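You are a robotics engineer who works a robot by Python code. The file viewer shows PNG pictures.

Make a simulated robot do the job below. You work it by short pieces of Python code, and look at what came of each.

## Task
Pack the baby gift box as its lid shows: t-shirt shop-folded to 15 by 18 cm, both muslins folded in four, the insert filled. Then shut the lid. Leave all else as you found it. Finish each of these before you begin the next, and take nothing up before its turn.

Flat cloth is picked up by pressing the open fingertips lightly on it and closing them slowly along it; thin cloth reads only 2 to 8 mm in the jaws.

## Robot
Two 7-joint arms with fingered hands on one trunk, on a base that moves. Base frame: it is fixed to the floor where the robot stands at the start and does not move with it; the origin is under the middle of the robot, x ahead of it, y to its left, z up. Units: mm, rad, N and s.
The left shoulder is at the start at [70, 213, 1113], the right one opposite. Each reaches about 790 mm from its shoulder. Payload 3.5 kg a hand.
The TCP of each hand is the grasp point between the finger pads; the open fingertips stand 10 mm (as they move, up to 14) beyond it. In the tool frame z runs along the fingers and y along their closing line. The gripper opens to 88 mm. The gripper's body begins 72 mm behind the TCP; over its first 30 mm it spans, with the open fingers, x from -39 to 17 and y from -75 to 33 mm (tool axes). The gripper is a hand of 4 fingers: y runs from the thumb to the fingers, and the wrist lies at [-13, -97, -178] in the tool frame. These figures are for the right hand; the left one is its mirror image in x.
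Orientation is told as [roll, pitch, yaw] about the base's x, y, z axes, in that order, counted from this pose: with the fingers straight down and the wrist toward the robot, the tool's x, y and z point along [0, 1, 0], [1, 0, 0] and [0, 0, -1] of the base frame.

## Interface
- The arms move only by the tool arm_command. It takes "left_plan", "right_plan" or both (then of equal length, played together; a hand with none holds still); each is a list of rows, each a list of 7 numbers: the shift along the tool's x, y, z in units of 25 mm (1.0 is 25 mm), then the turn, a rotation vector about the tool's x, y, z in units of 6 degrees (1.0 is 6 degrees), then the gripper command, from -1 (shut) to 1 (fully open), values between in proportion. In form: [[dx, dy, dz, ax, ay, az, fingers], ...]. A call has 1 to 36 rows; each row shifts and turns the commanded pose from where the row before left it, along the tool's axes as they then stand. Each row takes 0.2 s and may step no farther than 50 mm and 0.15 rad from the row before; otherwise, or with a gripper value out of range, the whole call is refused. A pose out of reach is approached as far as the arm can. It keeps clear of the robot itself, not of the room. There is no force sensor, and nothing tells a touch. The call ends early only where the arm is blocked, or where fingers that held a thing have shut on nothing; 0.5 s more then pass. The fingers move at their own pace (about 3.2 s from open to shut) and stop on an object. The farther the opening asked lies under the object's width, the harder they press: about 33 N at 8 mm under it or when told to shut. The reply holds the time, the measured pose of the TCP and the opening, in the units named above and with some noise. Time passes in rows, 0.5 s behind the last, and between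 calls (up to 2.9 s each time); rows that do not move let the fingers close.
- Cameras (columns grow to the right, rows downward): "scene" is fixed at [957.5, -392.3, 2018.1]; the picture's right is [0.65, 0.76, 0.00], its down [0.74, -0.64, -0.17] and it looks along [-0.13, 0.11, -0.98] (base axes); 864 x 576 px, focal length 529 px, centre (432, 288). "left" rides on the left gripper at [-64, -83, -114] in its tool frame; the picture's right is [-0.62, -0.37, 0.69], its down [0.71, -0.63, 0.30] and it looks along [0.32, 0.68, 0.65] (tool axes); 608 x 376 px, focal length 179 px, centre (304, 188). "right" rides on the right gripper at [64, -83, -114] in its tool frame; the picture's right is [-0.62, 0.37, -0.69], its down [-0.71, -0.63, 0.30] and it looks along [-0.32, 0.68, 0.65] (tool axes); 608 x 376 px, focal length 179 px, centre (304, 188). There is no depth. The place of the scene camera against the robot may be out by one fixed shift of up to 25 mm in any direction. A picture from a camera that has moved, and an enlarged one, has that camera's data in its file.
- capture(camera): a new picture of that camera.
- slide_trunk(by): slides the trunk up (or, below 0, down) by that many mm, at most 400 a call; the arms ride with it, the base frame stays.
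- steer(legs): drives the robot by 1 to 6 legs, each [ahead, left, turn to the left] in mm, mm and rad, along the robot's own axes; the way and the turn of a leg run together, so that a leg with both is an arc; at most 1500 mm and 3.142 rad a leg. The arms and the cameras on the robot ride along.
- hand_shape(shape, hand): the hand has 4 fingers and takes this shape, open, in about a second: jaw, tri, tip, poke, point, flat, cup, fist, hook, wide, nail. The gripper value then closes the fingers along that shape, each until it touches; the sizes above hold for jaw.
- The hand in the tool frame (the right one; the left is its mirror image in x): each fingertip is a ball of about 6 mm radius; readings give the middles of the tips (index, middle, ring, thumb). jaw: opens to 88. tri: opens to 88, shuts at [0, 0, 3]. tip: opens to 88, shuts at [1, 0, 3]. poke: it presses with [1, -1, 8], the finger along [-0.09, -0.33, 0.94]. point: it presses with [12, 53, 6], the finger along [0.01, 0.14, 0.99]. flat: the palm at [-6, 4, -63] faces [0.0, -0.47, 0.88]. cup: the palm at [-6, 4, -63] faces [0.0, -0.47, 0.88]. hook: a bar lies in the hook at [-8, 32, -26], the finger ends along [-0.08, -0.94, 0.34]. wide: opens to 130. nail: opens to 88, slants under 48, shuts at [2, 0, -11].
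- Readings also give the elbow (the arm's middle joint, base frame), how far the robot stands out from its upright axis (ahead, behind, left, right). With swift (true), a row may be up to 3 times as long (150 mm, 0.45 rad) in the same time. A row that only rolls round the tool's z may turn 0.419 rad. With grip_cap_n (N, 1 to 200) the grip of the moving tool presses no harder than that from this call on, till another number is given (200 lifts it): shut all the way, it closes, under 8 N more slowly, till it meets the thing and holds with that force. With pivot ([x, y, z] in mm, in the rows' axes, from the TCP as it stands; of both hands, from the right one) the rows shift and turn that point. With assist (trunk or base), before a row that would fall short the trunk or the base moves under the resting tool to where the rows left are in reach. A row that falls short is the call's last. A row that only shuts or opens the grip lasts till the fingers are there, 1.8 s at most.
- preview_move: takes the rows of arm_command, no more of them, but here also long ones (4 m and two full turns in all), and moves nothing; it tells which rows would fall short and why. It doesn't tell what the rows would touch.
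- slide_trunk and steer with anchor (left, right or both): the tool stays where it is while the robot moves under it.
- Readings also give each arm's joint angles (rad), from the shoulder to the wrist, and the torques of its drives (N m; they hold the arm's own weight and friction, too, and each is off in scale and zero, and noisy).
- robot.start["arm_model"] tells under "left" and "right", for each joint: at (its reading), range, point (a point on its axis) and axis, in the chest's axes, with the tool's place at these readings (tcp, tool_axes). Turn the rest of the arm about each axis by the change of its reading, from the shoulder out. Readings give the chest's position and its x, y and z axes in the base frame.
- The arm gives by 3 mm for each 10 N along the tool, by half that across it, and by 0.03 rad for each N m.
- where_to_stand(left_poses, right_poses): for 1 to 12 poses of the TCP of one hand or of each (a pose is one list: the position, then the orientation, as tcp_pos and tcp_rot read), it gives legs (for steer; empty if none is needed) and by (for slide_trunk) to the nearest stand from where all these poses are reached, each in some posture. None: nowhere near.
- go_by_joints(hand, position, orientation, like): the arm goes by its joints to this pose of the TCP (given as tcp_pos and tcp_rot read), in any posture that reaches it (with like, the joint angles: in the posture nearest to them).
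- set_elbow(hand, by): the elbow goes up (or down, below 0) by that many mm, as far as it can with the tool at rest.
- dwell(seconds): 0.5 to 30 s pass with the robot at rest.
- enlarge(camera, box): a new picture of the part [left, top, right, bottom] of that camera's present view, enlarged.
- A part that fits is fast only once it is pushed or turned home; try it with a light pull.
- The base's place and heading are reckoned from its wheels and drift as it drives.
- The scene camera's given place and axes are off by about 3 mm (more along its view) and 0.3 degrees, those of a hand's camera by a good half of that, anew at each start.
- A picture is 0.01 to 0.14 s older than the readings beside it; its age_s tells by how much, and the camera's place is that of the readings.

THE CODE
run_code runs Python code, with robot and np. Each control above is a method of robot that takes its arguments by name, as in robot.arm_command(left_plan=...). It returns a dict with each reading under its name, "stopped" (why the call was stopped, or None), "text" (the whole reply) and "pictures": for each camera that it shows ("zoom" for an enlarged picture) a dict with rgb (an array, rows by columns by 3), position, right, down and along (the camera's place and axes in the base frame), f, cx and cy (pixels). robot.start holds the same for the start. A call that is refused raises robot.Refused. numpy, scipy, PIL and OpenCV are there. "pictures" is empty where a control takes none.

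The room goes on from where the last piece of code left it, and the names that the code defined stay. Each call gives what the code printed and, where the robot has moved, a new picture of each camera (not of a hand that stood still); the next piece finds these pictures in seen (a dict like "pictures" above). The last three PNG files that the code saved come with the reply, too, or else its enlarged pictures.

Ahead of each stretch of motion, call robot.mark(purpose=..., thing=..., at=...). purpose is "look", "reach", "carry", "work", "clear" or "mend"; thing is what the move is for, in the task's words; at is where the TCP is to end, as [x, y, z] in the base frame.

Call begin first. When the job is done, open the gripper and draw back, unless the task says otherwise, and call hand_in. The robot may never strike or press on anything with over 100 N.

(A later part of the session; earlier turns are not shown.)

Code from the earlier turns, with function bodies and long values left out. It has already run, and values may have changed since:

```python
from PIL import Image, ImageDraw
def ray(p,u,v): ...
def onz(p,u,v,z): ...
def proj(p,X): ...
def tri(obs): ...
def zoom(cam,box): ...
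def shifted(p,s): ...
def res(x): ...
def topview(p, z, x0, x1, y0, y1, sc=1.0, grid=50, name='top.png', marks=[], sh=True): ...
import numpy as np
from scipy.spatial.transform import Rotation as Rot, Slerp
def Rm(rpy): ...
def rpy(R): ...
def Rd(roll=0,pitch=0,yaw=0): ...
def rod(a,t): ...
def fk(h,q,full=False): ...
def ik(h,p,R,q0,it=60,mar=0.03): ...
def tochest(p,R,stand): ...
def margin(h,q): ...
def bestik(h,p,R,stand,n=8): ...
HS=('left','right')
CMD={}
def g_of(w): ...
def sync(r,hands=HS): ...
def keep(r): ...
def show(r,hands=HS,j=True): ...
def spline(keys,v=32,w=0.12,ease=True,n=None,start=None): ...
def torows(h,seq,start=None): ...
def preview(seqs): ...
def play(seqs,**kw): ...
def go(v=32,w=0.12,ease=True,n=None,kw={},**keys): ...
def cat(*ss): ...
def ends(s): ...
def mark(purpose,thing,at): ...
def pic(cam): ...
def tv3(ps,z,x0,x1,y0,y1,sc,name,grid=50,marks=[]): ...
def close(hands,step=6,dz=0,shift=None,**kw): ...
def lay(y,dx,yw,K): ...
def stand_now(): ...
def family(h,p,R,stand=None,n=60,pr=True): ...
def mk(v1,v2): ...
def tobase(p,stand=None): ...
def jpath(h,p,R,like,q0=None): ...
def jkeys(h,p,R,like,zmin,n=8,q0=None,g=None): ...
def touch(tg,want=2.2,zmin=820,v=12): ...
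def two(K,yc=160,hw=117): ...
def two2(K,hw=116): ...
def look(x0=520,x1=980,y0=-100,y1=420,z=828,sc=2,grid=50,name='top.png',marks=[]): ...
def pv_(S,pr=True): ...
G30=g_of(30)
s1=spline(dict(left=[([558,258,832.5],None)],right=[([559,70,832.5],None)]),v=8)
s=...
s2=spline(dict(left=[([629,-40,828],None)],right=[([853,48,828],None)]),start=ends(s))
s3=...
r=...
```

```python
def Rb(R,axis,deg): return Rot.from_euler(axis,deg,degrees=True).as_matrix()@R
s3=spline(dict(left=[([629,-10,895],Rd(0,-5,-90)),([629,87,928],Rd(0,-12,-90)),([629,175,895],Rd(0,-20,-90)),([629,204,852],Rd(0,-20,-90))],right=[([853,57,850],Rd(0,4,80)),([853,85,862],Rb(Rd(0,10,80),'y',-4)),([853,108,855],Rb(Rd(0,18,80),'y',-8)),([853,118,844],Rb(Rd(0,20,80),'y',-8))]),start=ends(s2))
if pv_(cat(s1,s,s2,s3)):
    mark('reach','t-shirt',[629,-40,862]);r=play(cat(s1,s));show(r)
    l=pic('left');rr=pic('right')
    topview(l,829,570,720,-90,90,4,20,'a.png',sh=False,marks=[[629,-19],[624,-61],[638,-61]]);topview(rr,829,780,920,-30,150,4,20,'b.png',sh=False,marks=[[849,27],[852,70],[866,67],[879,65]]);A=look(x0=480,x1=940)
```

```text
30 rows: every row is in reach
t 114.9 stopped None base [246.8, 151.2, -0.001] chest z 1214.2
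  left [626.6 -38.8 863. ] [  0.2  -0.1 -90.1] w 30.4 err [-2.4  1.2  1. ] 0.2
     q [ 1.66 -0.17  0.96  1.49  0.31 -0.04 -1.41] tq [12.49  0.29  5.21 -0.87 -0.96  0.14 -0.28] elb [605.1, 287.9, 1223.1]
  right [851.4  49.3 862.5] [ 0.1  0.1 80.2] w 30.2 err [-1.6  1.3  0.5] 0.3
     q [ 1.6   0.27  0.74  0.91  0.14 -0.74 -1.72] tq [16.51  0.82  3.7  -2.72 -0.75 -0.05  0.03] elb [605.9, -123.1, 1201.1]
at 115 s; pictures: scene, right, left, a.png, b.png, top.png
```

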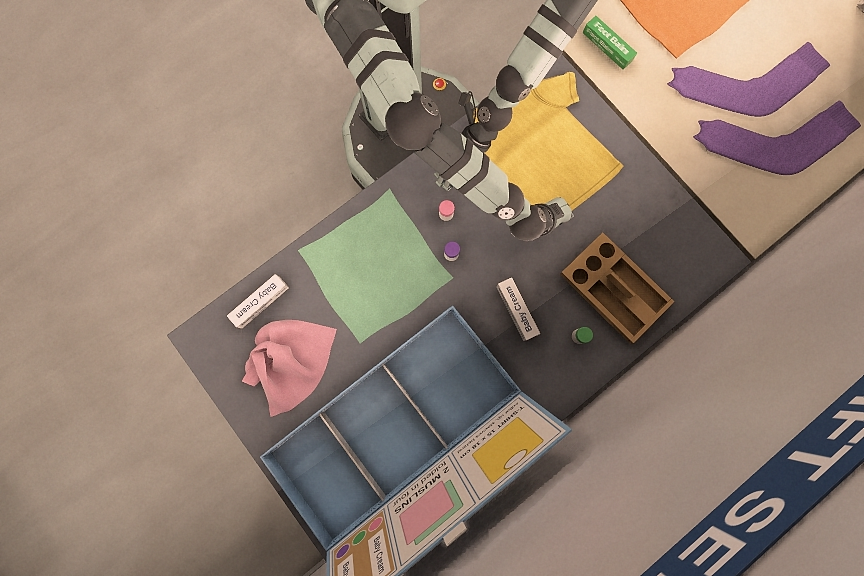

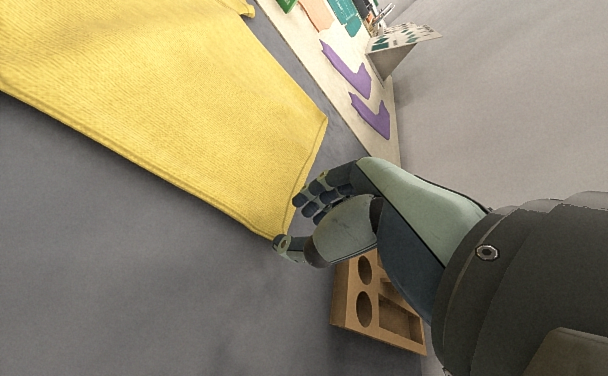

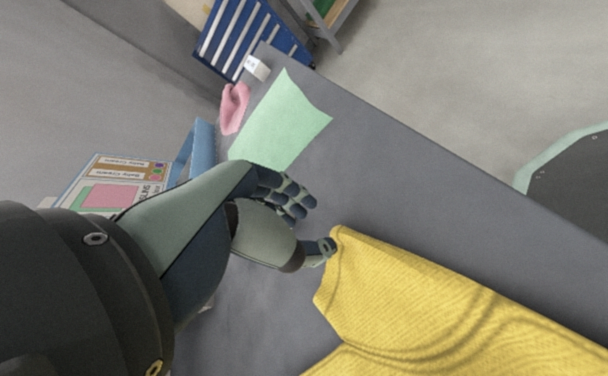

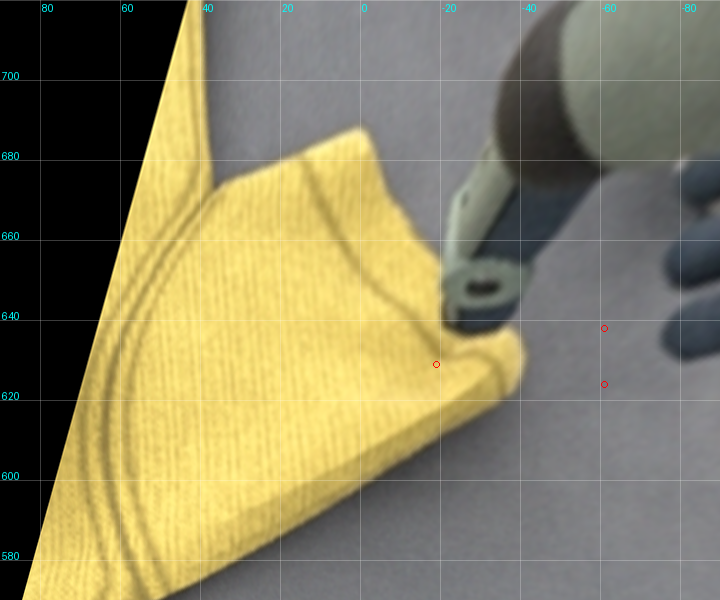

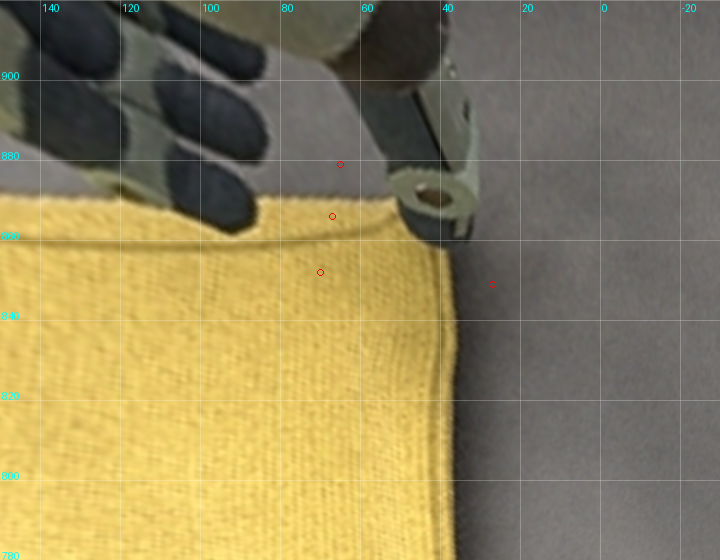

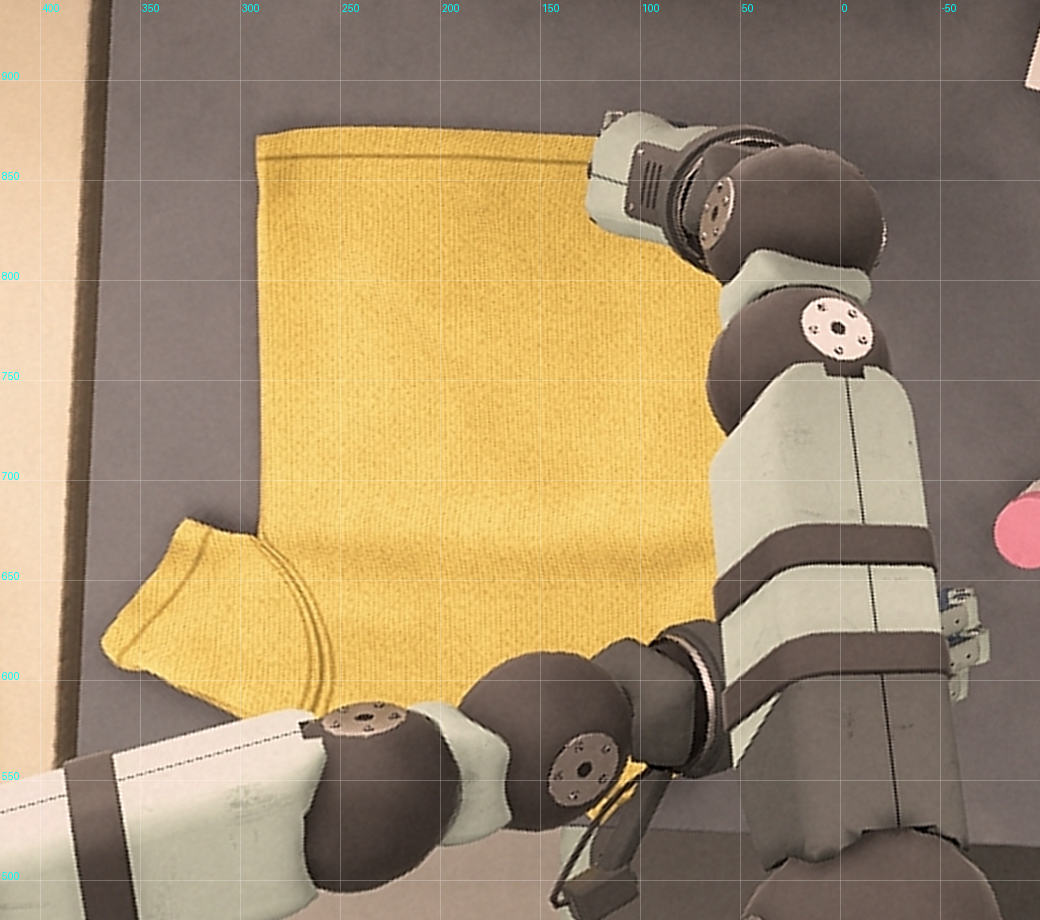

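```python
mark('reach','t-shirt',[631,-33,828])
r=touch(dict(left=([632,-33,827.5],None),right=([853,43.5,828],None)));show(r,j=False)
r=close(HS);show(r,j=False)
a=zoom('left',[230,140,400,300]);b=zoom('right',[210,140,380,300])
```

```text
press {'left': np.float64(4.6), 'right': np.float64(2.7)}
t 116.2 stopped None base [246.8, 151.2, -0.001] chest z 1214.2
  left [629.7 -32.3 832.1] [  0.4  -0.1 -90. ] w 30.9 err [-2.3  0.7  4.6] 0.4
  right [852.2  45.4 830.7] [-0.1 -0.1 80.3] w 30.4 err [-0.8  1.9  2.7] 0.4
t 118.4 stopped None base [246.8, 151.2, -0.001] chest z 1214.0
  left [631.  -32.8 831. ] [  0.3  -0.3 -90. ] w 3.8 err [-1.   0.2  3.5] 0.4
  right [853.2  44.9 830.4] [-0.1 -0.1 80.2] w 6.0 err [0.2 1.4 2.4] 0.3
at 119 s; pictures: scene, right, left, 179_zoom.png, 180_zoom.png
```

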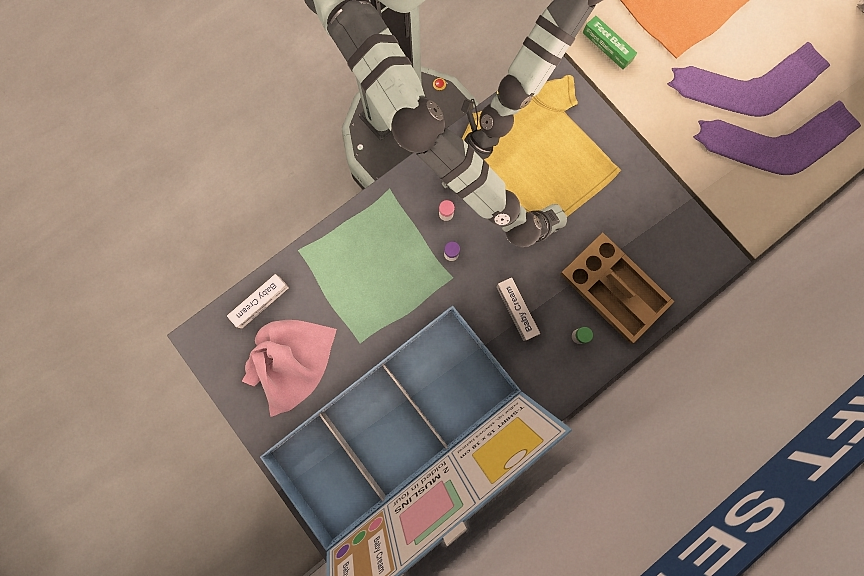

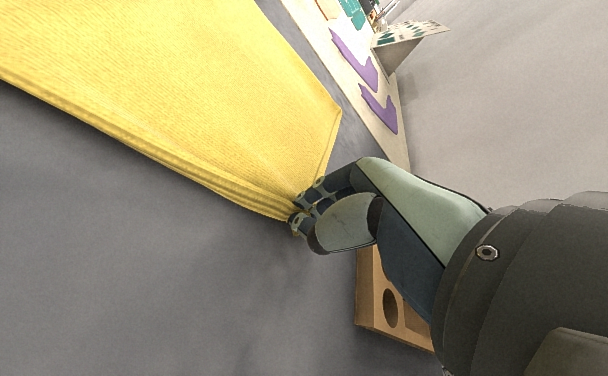

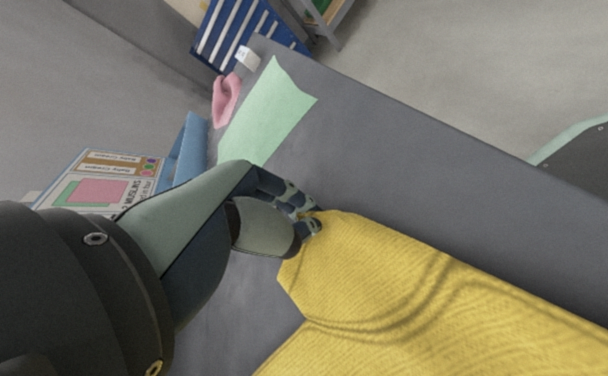

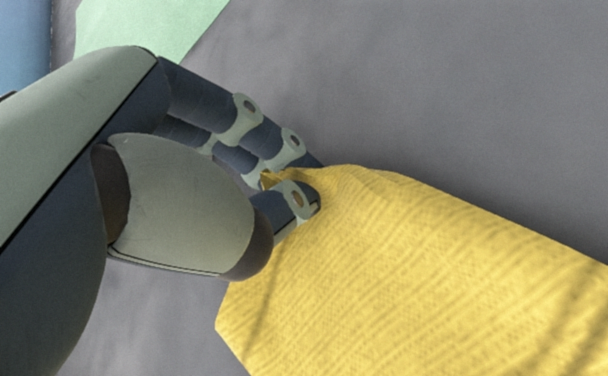

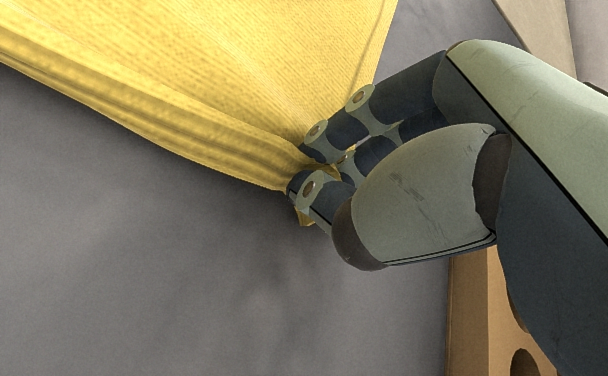

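```python
A=look(x0=500,x1=900,y0=0,y1=400,sc=2.5,grid=25)
```

```text
at 119 s; pictures: top.png
```

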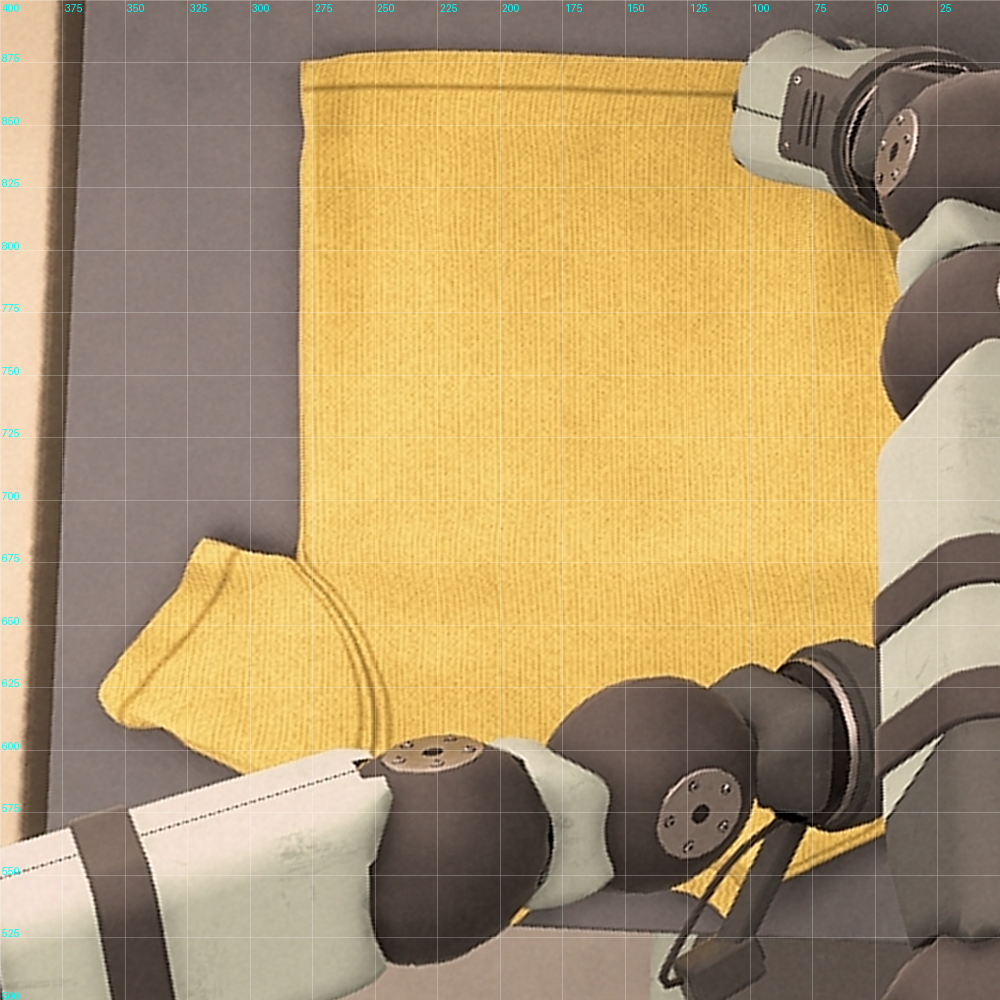

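```python
s3=spline(dict(left=[([632,-10,882],Rd(0,-5,-90)),([632,75,918],Rd(0,-12,-90)),([632,153,892],Rd(0,-20,-90)),([632,181,854],Rd(0,-20,-90))],right=[([853,51,848],Rd(0,4,80)),([853,76,859],Rb(Rd(0,10,80),'y',-4)),([853,97,855],Rb(Rd(0,18,80),'y',-8)),([853,107,846],Rb(Rd(0,20,80),'y',-8))]),v=20)
if pv_(s3):
    mark('work','t-shirt',[632,181,854]);r=play(s3);show(r)
    A=look(x0=500,x1=900,y0=0,y1=400,sc=2.5,grid=25)
```

```text
16 rows: every row is in reach
t 123.1 stopped None base [246.8, 151.2, -0.001] chest z 1212.6
  left [630.8 182.5 855.1] [  0.  -20.  -90.1] w 2.7 err [-1.2  1.5  1.1] 0.1
     q [ 1.6   0.66  0.72  1.89 -0.14 -0.24 -2.  ] tq [10.68 -1.13  4.85  1.07 -1.09 -0.2  -0.23] elb [563.9, 528.8, 1197.7]
  right [851.9 108.4 846.1] [-8.4 18.5 77.1] w 4.5 err [-1.1  1.4  0.1] 0.2
     q [ 1.66 -0.06  0.59  0.88  0.35 -0.53 -1.59] tq [16.6   1.02  2.88 -3.21 -0.38  0.15  0.06] elb [610.9, -28.9, 1213.9]
at 123 s; pictures: scene, right, left, top.png
```

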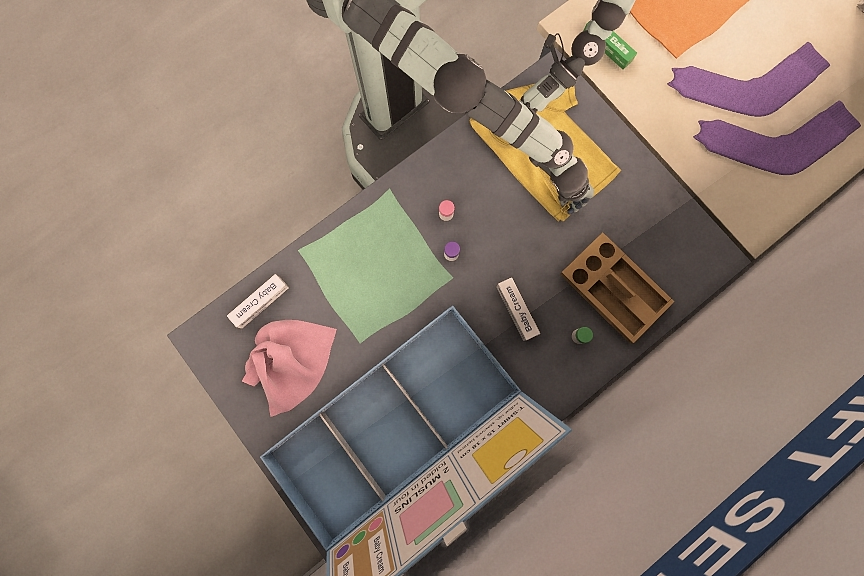

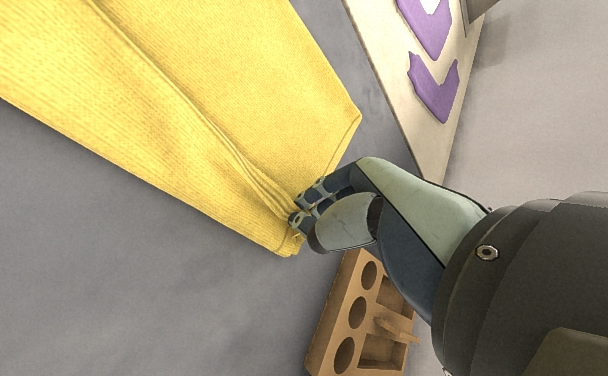

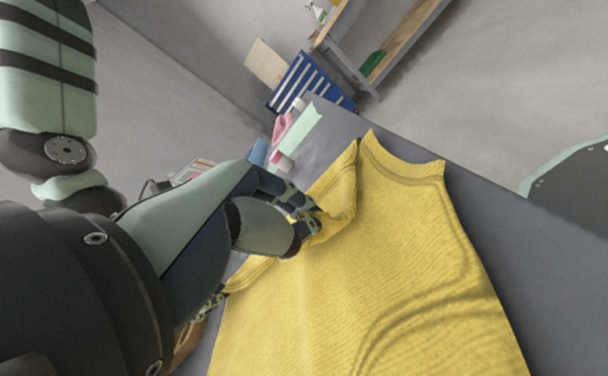

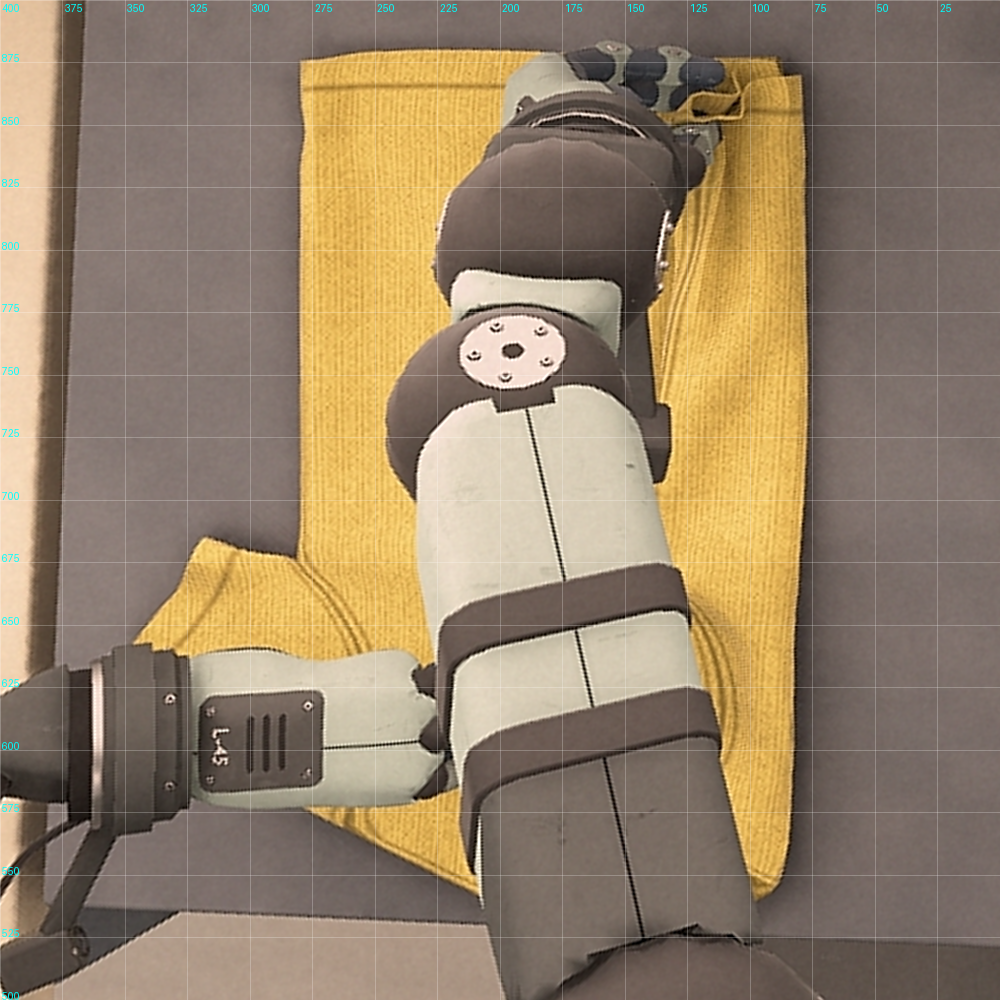

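```python
def rel(d,w=24,dz=5,hands=HS):
    # open while easing the hand sideways, so the upright edge tips over flat
    o={}
    for h in hands:
        p,R=CMD[h];v=np.array(d[h],float)
        o[h]=[(p+v*0.2,R,g_of(w*0.55)),(p+v*0.45,R,g_of(w)),(p+v*0.8+[0,0,dz*0.4],R,g_of(w)),(p+v+[0,0,dz],R,g_of(w))]
    return o
s0=spline(dict(left=[([632,181,849],None)],right=[([853,107,844],None)]),v=8)
mark('clear','t-shirt',[632,201,854]);r=play(s0)
s0=rel(dict(left=[0,20,0],right=[0,20,0]))
s=spline(dict(left=[([632,215,885],Rd(0,-15,-90),G30),([700,300,900],Rd(0,-6,-88)),([800,295,892],Rd(0,0,-82)),([857,272,862],Rd(0,0,-80))],
              right=[([848,130,880],Rb(Rd(0,15,80),'y',-5),G30),([740,120,900],Rd(0,8,84)),([645,210,900],Rd(0,0,88)),([623,351,862],Rd(0,0,88))]),v=34,start=ends(s0))
s2=spline(dict(left=[([857,272,828],None)],right=[([623,351,828],None)]),start=ends(s))
s3=spline(dict(right=[([623,330,882],Rd(0,-5,88)),([623,235,920],Rd(0,-12,88)),([623,155,895],Rd(0,-20,88)),([623,128,858],Rd(0,-20,88))],left=[([857,266,848],Rd(0,4,-80)),([857,238,859],Rb(Rd(0,10,-80),'y',-4)),([857,215,855],Rb(Rd(0,18,-80),'y',-8)),([857,205,846],Rb(Rd(0,20,-80),'y',-8))]),start=ends(s2))
if pv_(cat(s0,s,s2,s3)):
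    r=play(s0);mark('reach','t-shirt',[623,351,862]);r=play(s);show(r)
    l=pic('left');rr=pic('right')
    topview(rr,829,560,700,220,400,4,20,'a.png',sh=False,marks=[[623,330]]);topview(l,829,780,920,140,320,4,20,'b.png',sh=False,marks=[[853,293],[856,250]]);A=look(x0=500,x1=900,y0=0,y1=400,sc=2.5,grid=25)
```

```text
31 rows: every row is in reach
t 128.8 stopped None base [246.8, 151.2, -0.001] chest z 1212.8
  left [855.5 273.6 862.5] [ -0.2   0.  -80.1] w 29.8 err [-1.5  1.6  0.5] 0.2
     q [ 1.6   0.31  0.71  0.89  0.11 -0.78 -1.73] tq [16.42 -0.52  3.41 -2.65 -0.81  0.03 -0.29] elb [605.8, 432.9, 1200.0]
  right [620.5 352.8 862.3] [ 0.   0.2 87.9] w 30.2 err [-2.5  1.8  0.3] 0.2
     q [ 1.65 -0.22  0.97  1.46  0.33 -0.01 -1.36] tq [12.27  1.53  5.42 -0.9  -0.91  0.08  0.03] elb [600.1, 24.0, 1219.9]
at 129 s; pictures: scene, right, left, a.png, b.png, top.png
```

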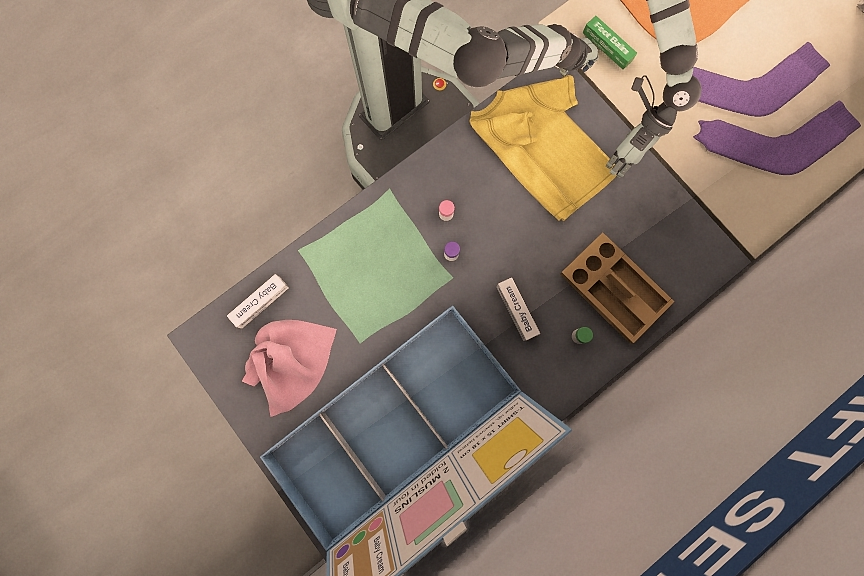

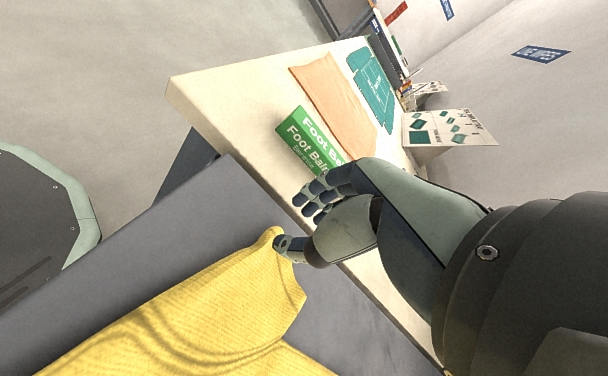

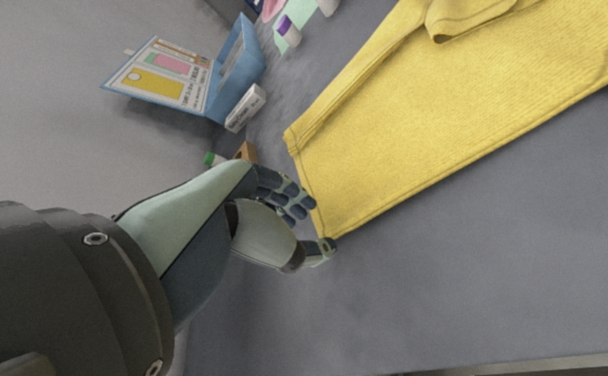

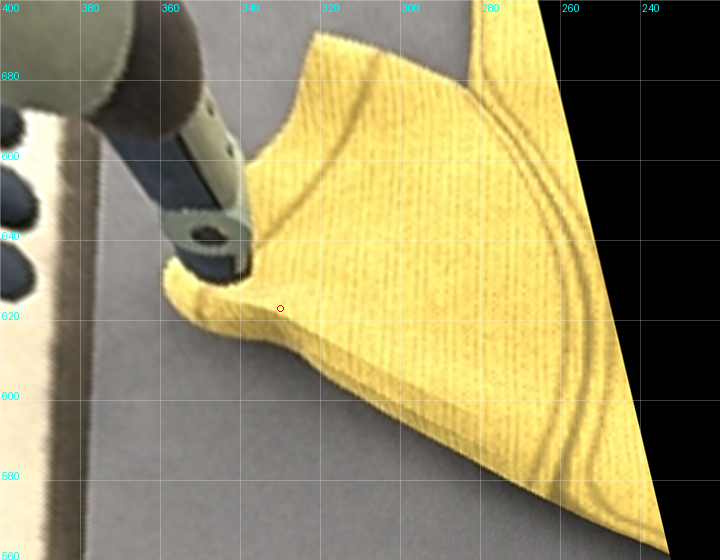

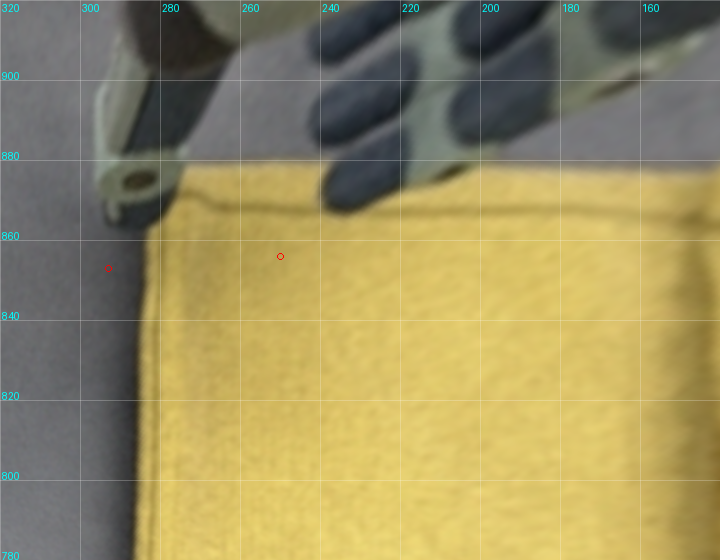

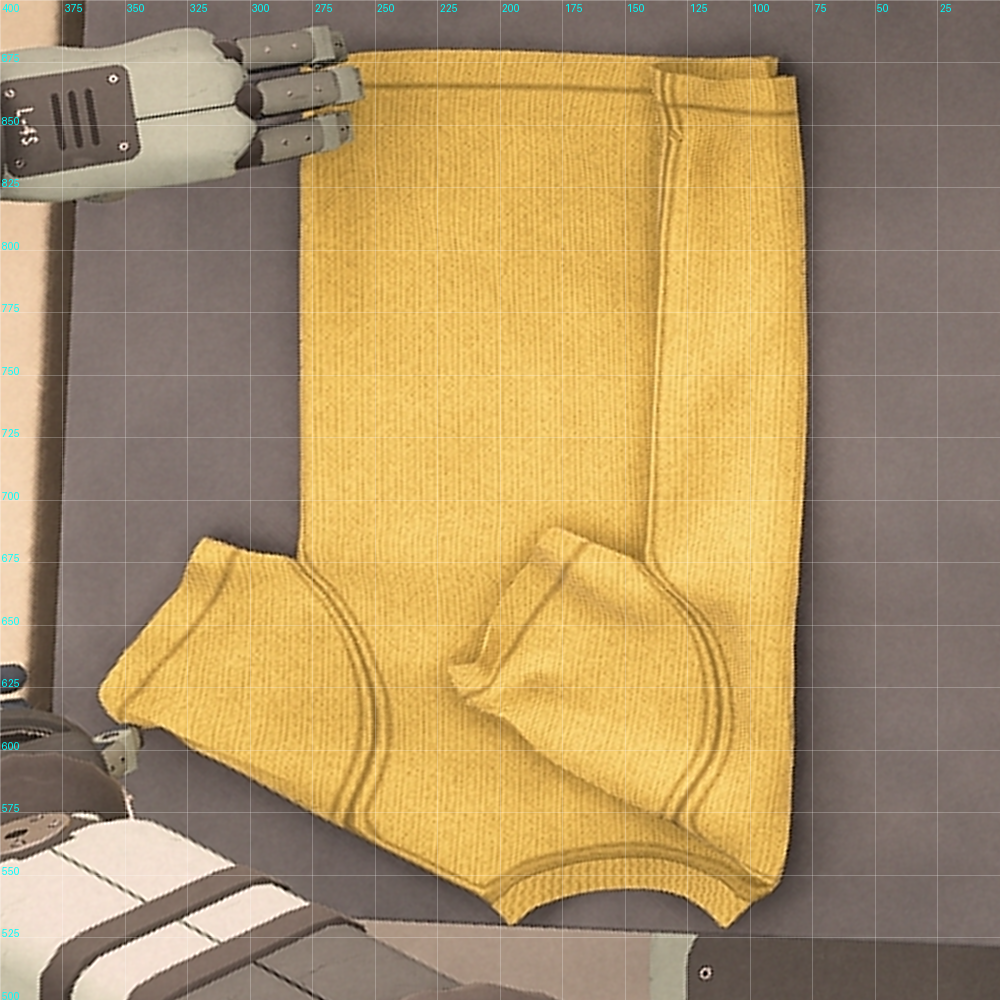

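```python
mark('reach','t-shirt',[628,349,828])
r=touch(dict(left=([858,276,828],None),right=([630,348,828],None)));show(r,j=False)
r=close(HS);show(r,j=False)
a=zoom('left',[230,140,400,300]);b=zoom('right',[210,140,380,300]);A=look(x0=500,x1=900,y0=0,y1=400,sc=2.5,grid=25)
Image.fromarray(np.hstack([a['rgb'],b['rgb']])).save('lr.png')
```

```text
press {'left': np.float64(3.0), 'right': np.float64(1.8)}
press {'left': np.float64(3.5), 'right': np.float64(3.5)}
t 131.0 stopped None base [246.8, 151.2, -0.001] chest z 1214.3
  left [857.  276.8 831.5] [ -0.1  -0.2 -80.2] w 29.0 err [-1.   0.8  3.5] 0.3
  right [627.4 350.2 829.8] [ 0.   0.2 88. ] w 30.2 err [-2.6  2.2  3.5] 0.2
t 133.6 stopped None base [246.8, 151.2, -0.001] chest z 1214.1
  left [856.5 277.4 830.6] [ -0.2  -0.1 -80.2] w 3.6 err [-1.5  1.4  2.6] 0.3
  right [627.8 349.1 827.8] [ 0.   0.2 87.9] w 5.9 err [-2.2  1.1  1.5] 0.2
at 134 s; pictures: scene, right, left, top.png, lr.png
```

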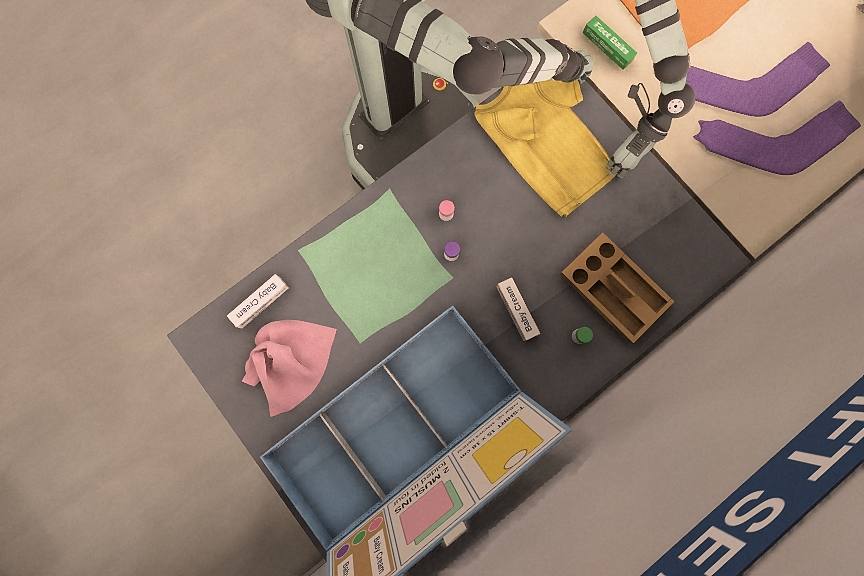

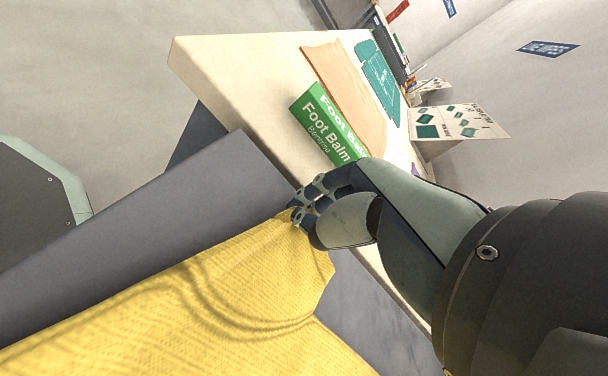

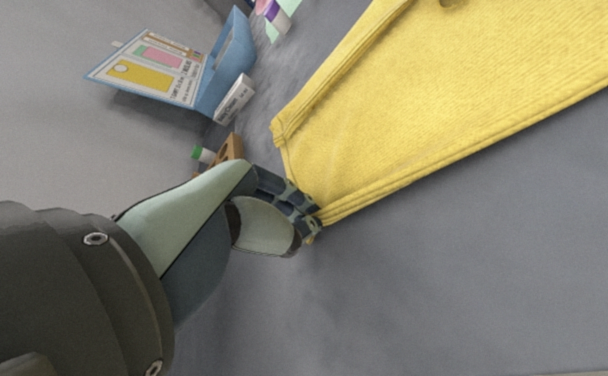

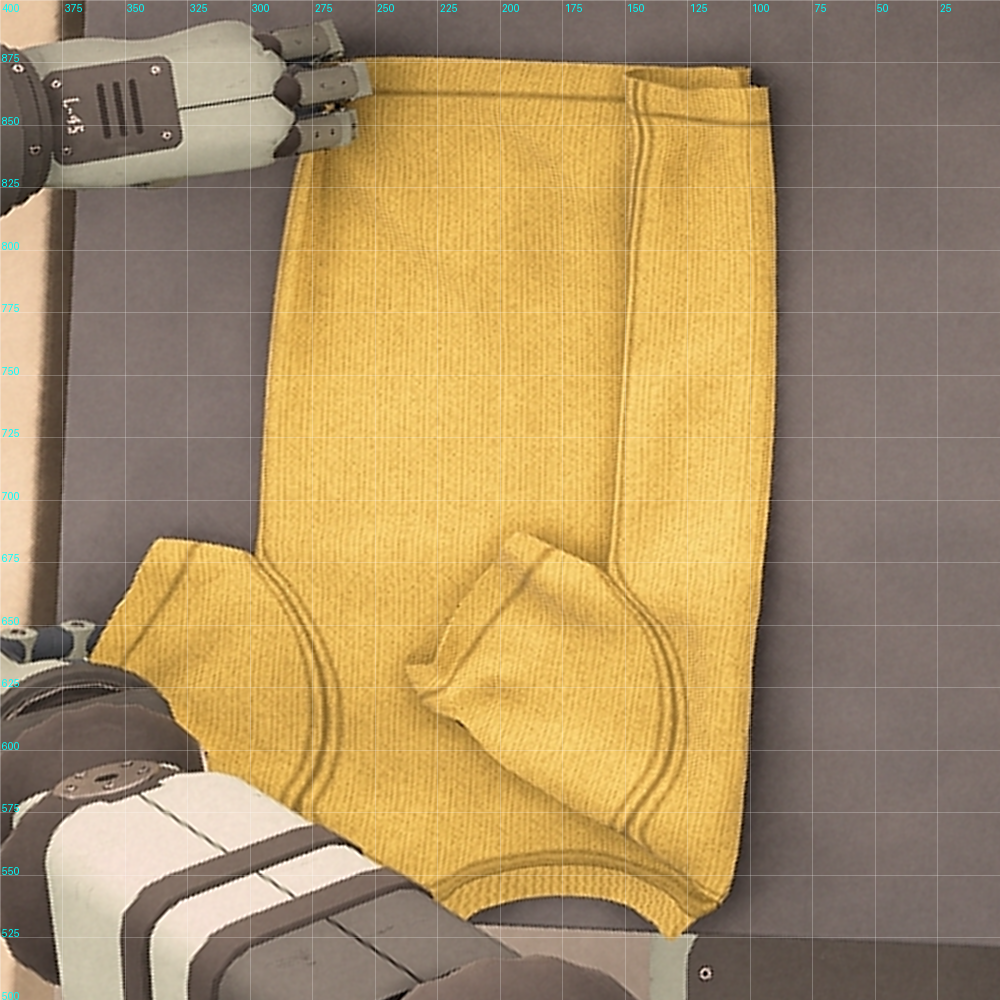

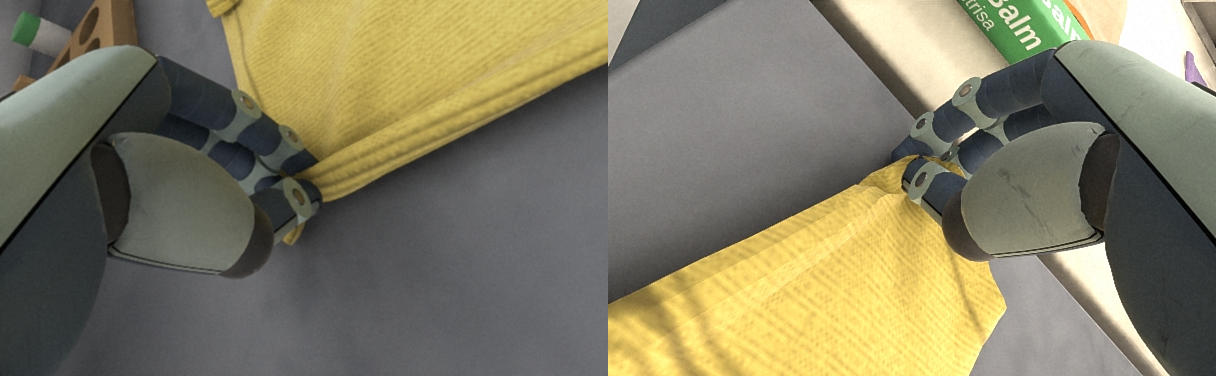

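```python
s3=spline(dict(right=[([629,330,878],Rd(0,-5,88)),([626,256,910],Rd(0,-12,88)),([624,192,888],Rd(0,-20,88)),([623,168,860],Rd(0,-20,88))],left=[([858,270,848],Rd(0,4,-80)),([858,245,859],Rb(Rd(0,10,-80),'y',-4)),([858,224,855],Rb(Rd(0,18,-80),'y',-8)),([858,214.5,845],Rb(Rd(0,20,-80),'y',-8))]),v=20)
if pv_(s3):
    mark('work','t-shirt',[623,168,860]);r=play(s3);show(r)
    A=look(x0=500,x1=900,y0=0,y1=400,sc=2.5,grid=25)
```

```text
14 rows: every row is in reach
t 137.7 stopped None base [246.8, 151.2, -0.001] chest z 1213.7
  left [856.4 215.7 846. ] [  8.3  18.1 -77.5] w 2.0 err [-1.6  1.2  1. ] 0.4
     q [ 1.67 -0.    0.57  0.91  0.31 -0.54 -1.61] tq [15.58 -1.02  2.39 -3.92 -0.49  0.02 -0.3 ] elb [613.9, 346.2, 1218.0]
  right [621.6 170.3 860. ] [  0.4 -19.9  87.7] w 2.9 err [-1.4  2.3  0. ] 0.4
     q [ 1.57  0.53  0.78  1.91 -0.14 -0.08 -1.91] tq [11.31  0.06  5.08  1.12 -1.14 -0.21  0.09] elb [580.2, -195.9, 1193.1]
at 138 s; pictures: scene, right, left, top.png
```

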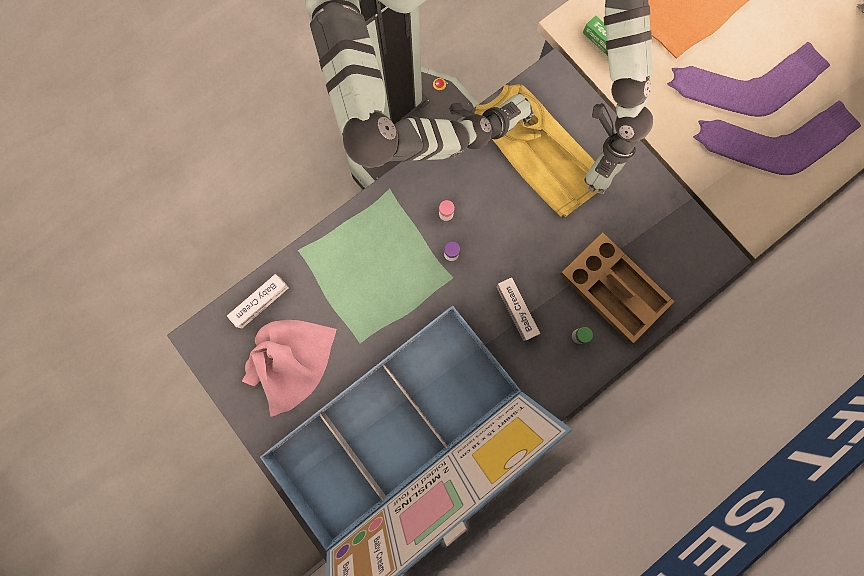

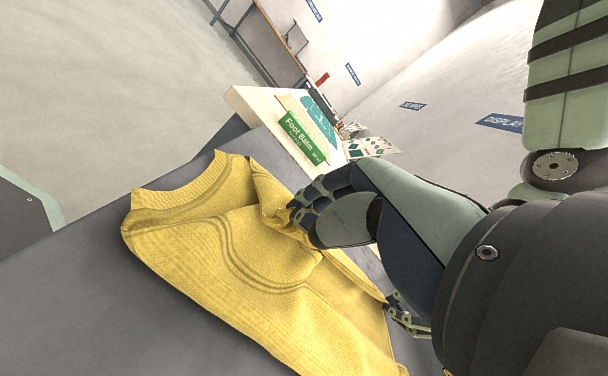

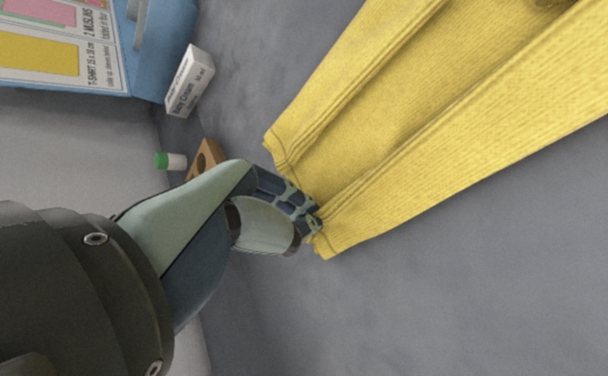

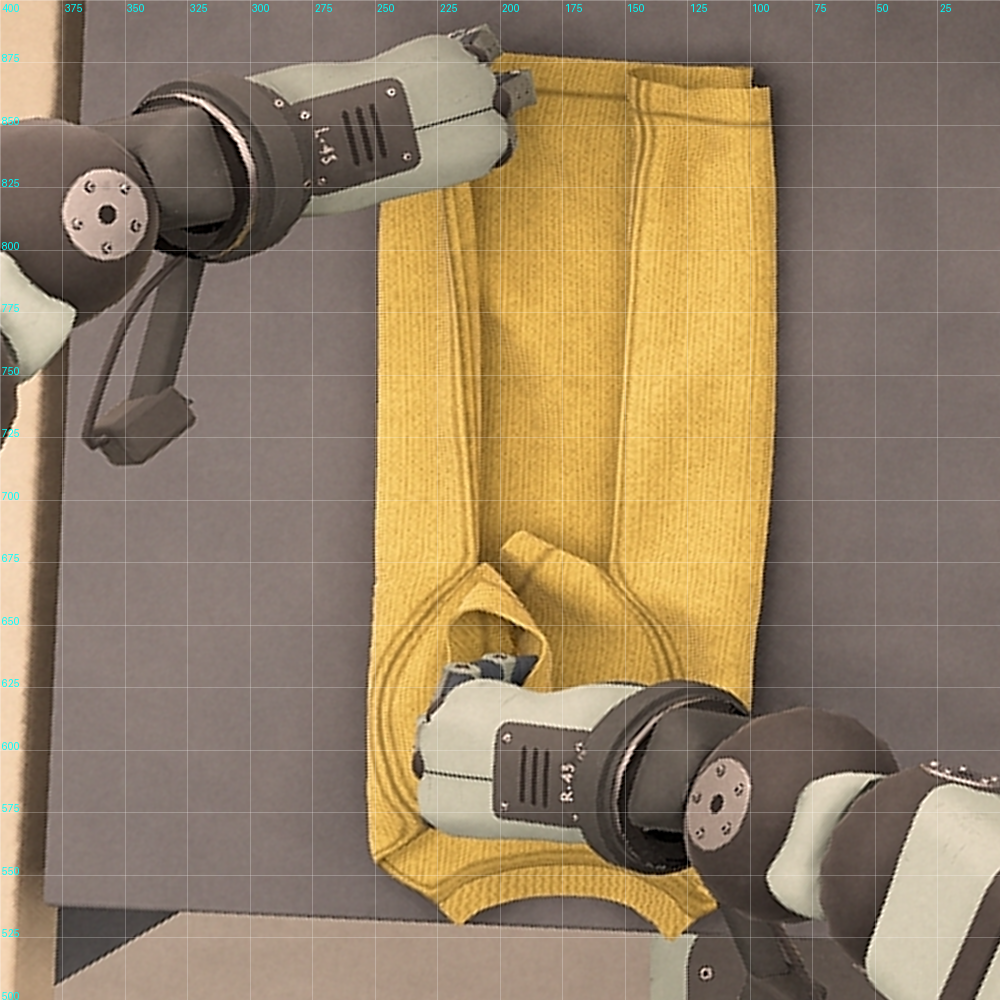

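```python
s0=spline(dict(right=[([622,161,856],None)],left=[([858,209,843],None)]),v=6)
mark('work','t-shirt',[622,161,856]);r=play(s0)
s0=rel(dict(left=[0,-20,0],right=[0,-34,0]),dz=3)
s=spline(dict(left=[([860,186,875],None,G30),([866,215,890],Rd(0,0,-40))],right=[([622,118,890],None,G30),([740,70,905],Rd(0,-5,50))]),start=ends(s0),v=30)
if pv_(cat(s0,s)):
    mark('clear','t-shirt',[740,70,905]);r=play(cat(s0,s));show(r)
    A=look(x0=500,x1=900,y0=0,y1=400,sc=2.5,grid=25)
```

```text
13 rows: every row is in reach
t 142.2 stopped None base [246.8, 151.2, -0.001] chest z 1213.5
  left [864.  216.6 890.8] [  0.1   0.  -40.2] w 28.7 err [-2.   1.6  0.8] 0.2
     q [ 1.71  0.33  0.89  1.29  0.37 -0.06 -1.16] tq [15.82 -1.17  5.07 -1.69 -0.78  0.29 -0.22] elb [604.0, 437.0, 1236.0]
  right [738.7  72.2 904.8] [ 0.1 -5.3 50.1] w 26.9 err [-1.3  2.2 -0.2] 0.3
     q [ 1.85  0.63  0.79  1.92  0.21  0.21 -1.31] tq [12.44 -0.03  5.39 -0.43 -1.    0.1   0.03] elb [562.0, -220.0, 1262.8]
at 142 s; pictures: scene, right, left, top.png
```

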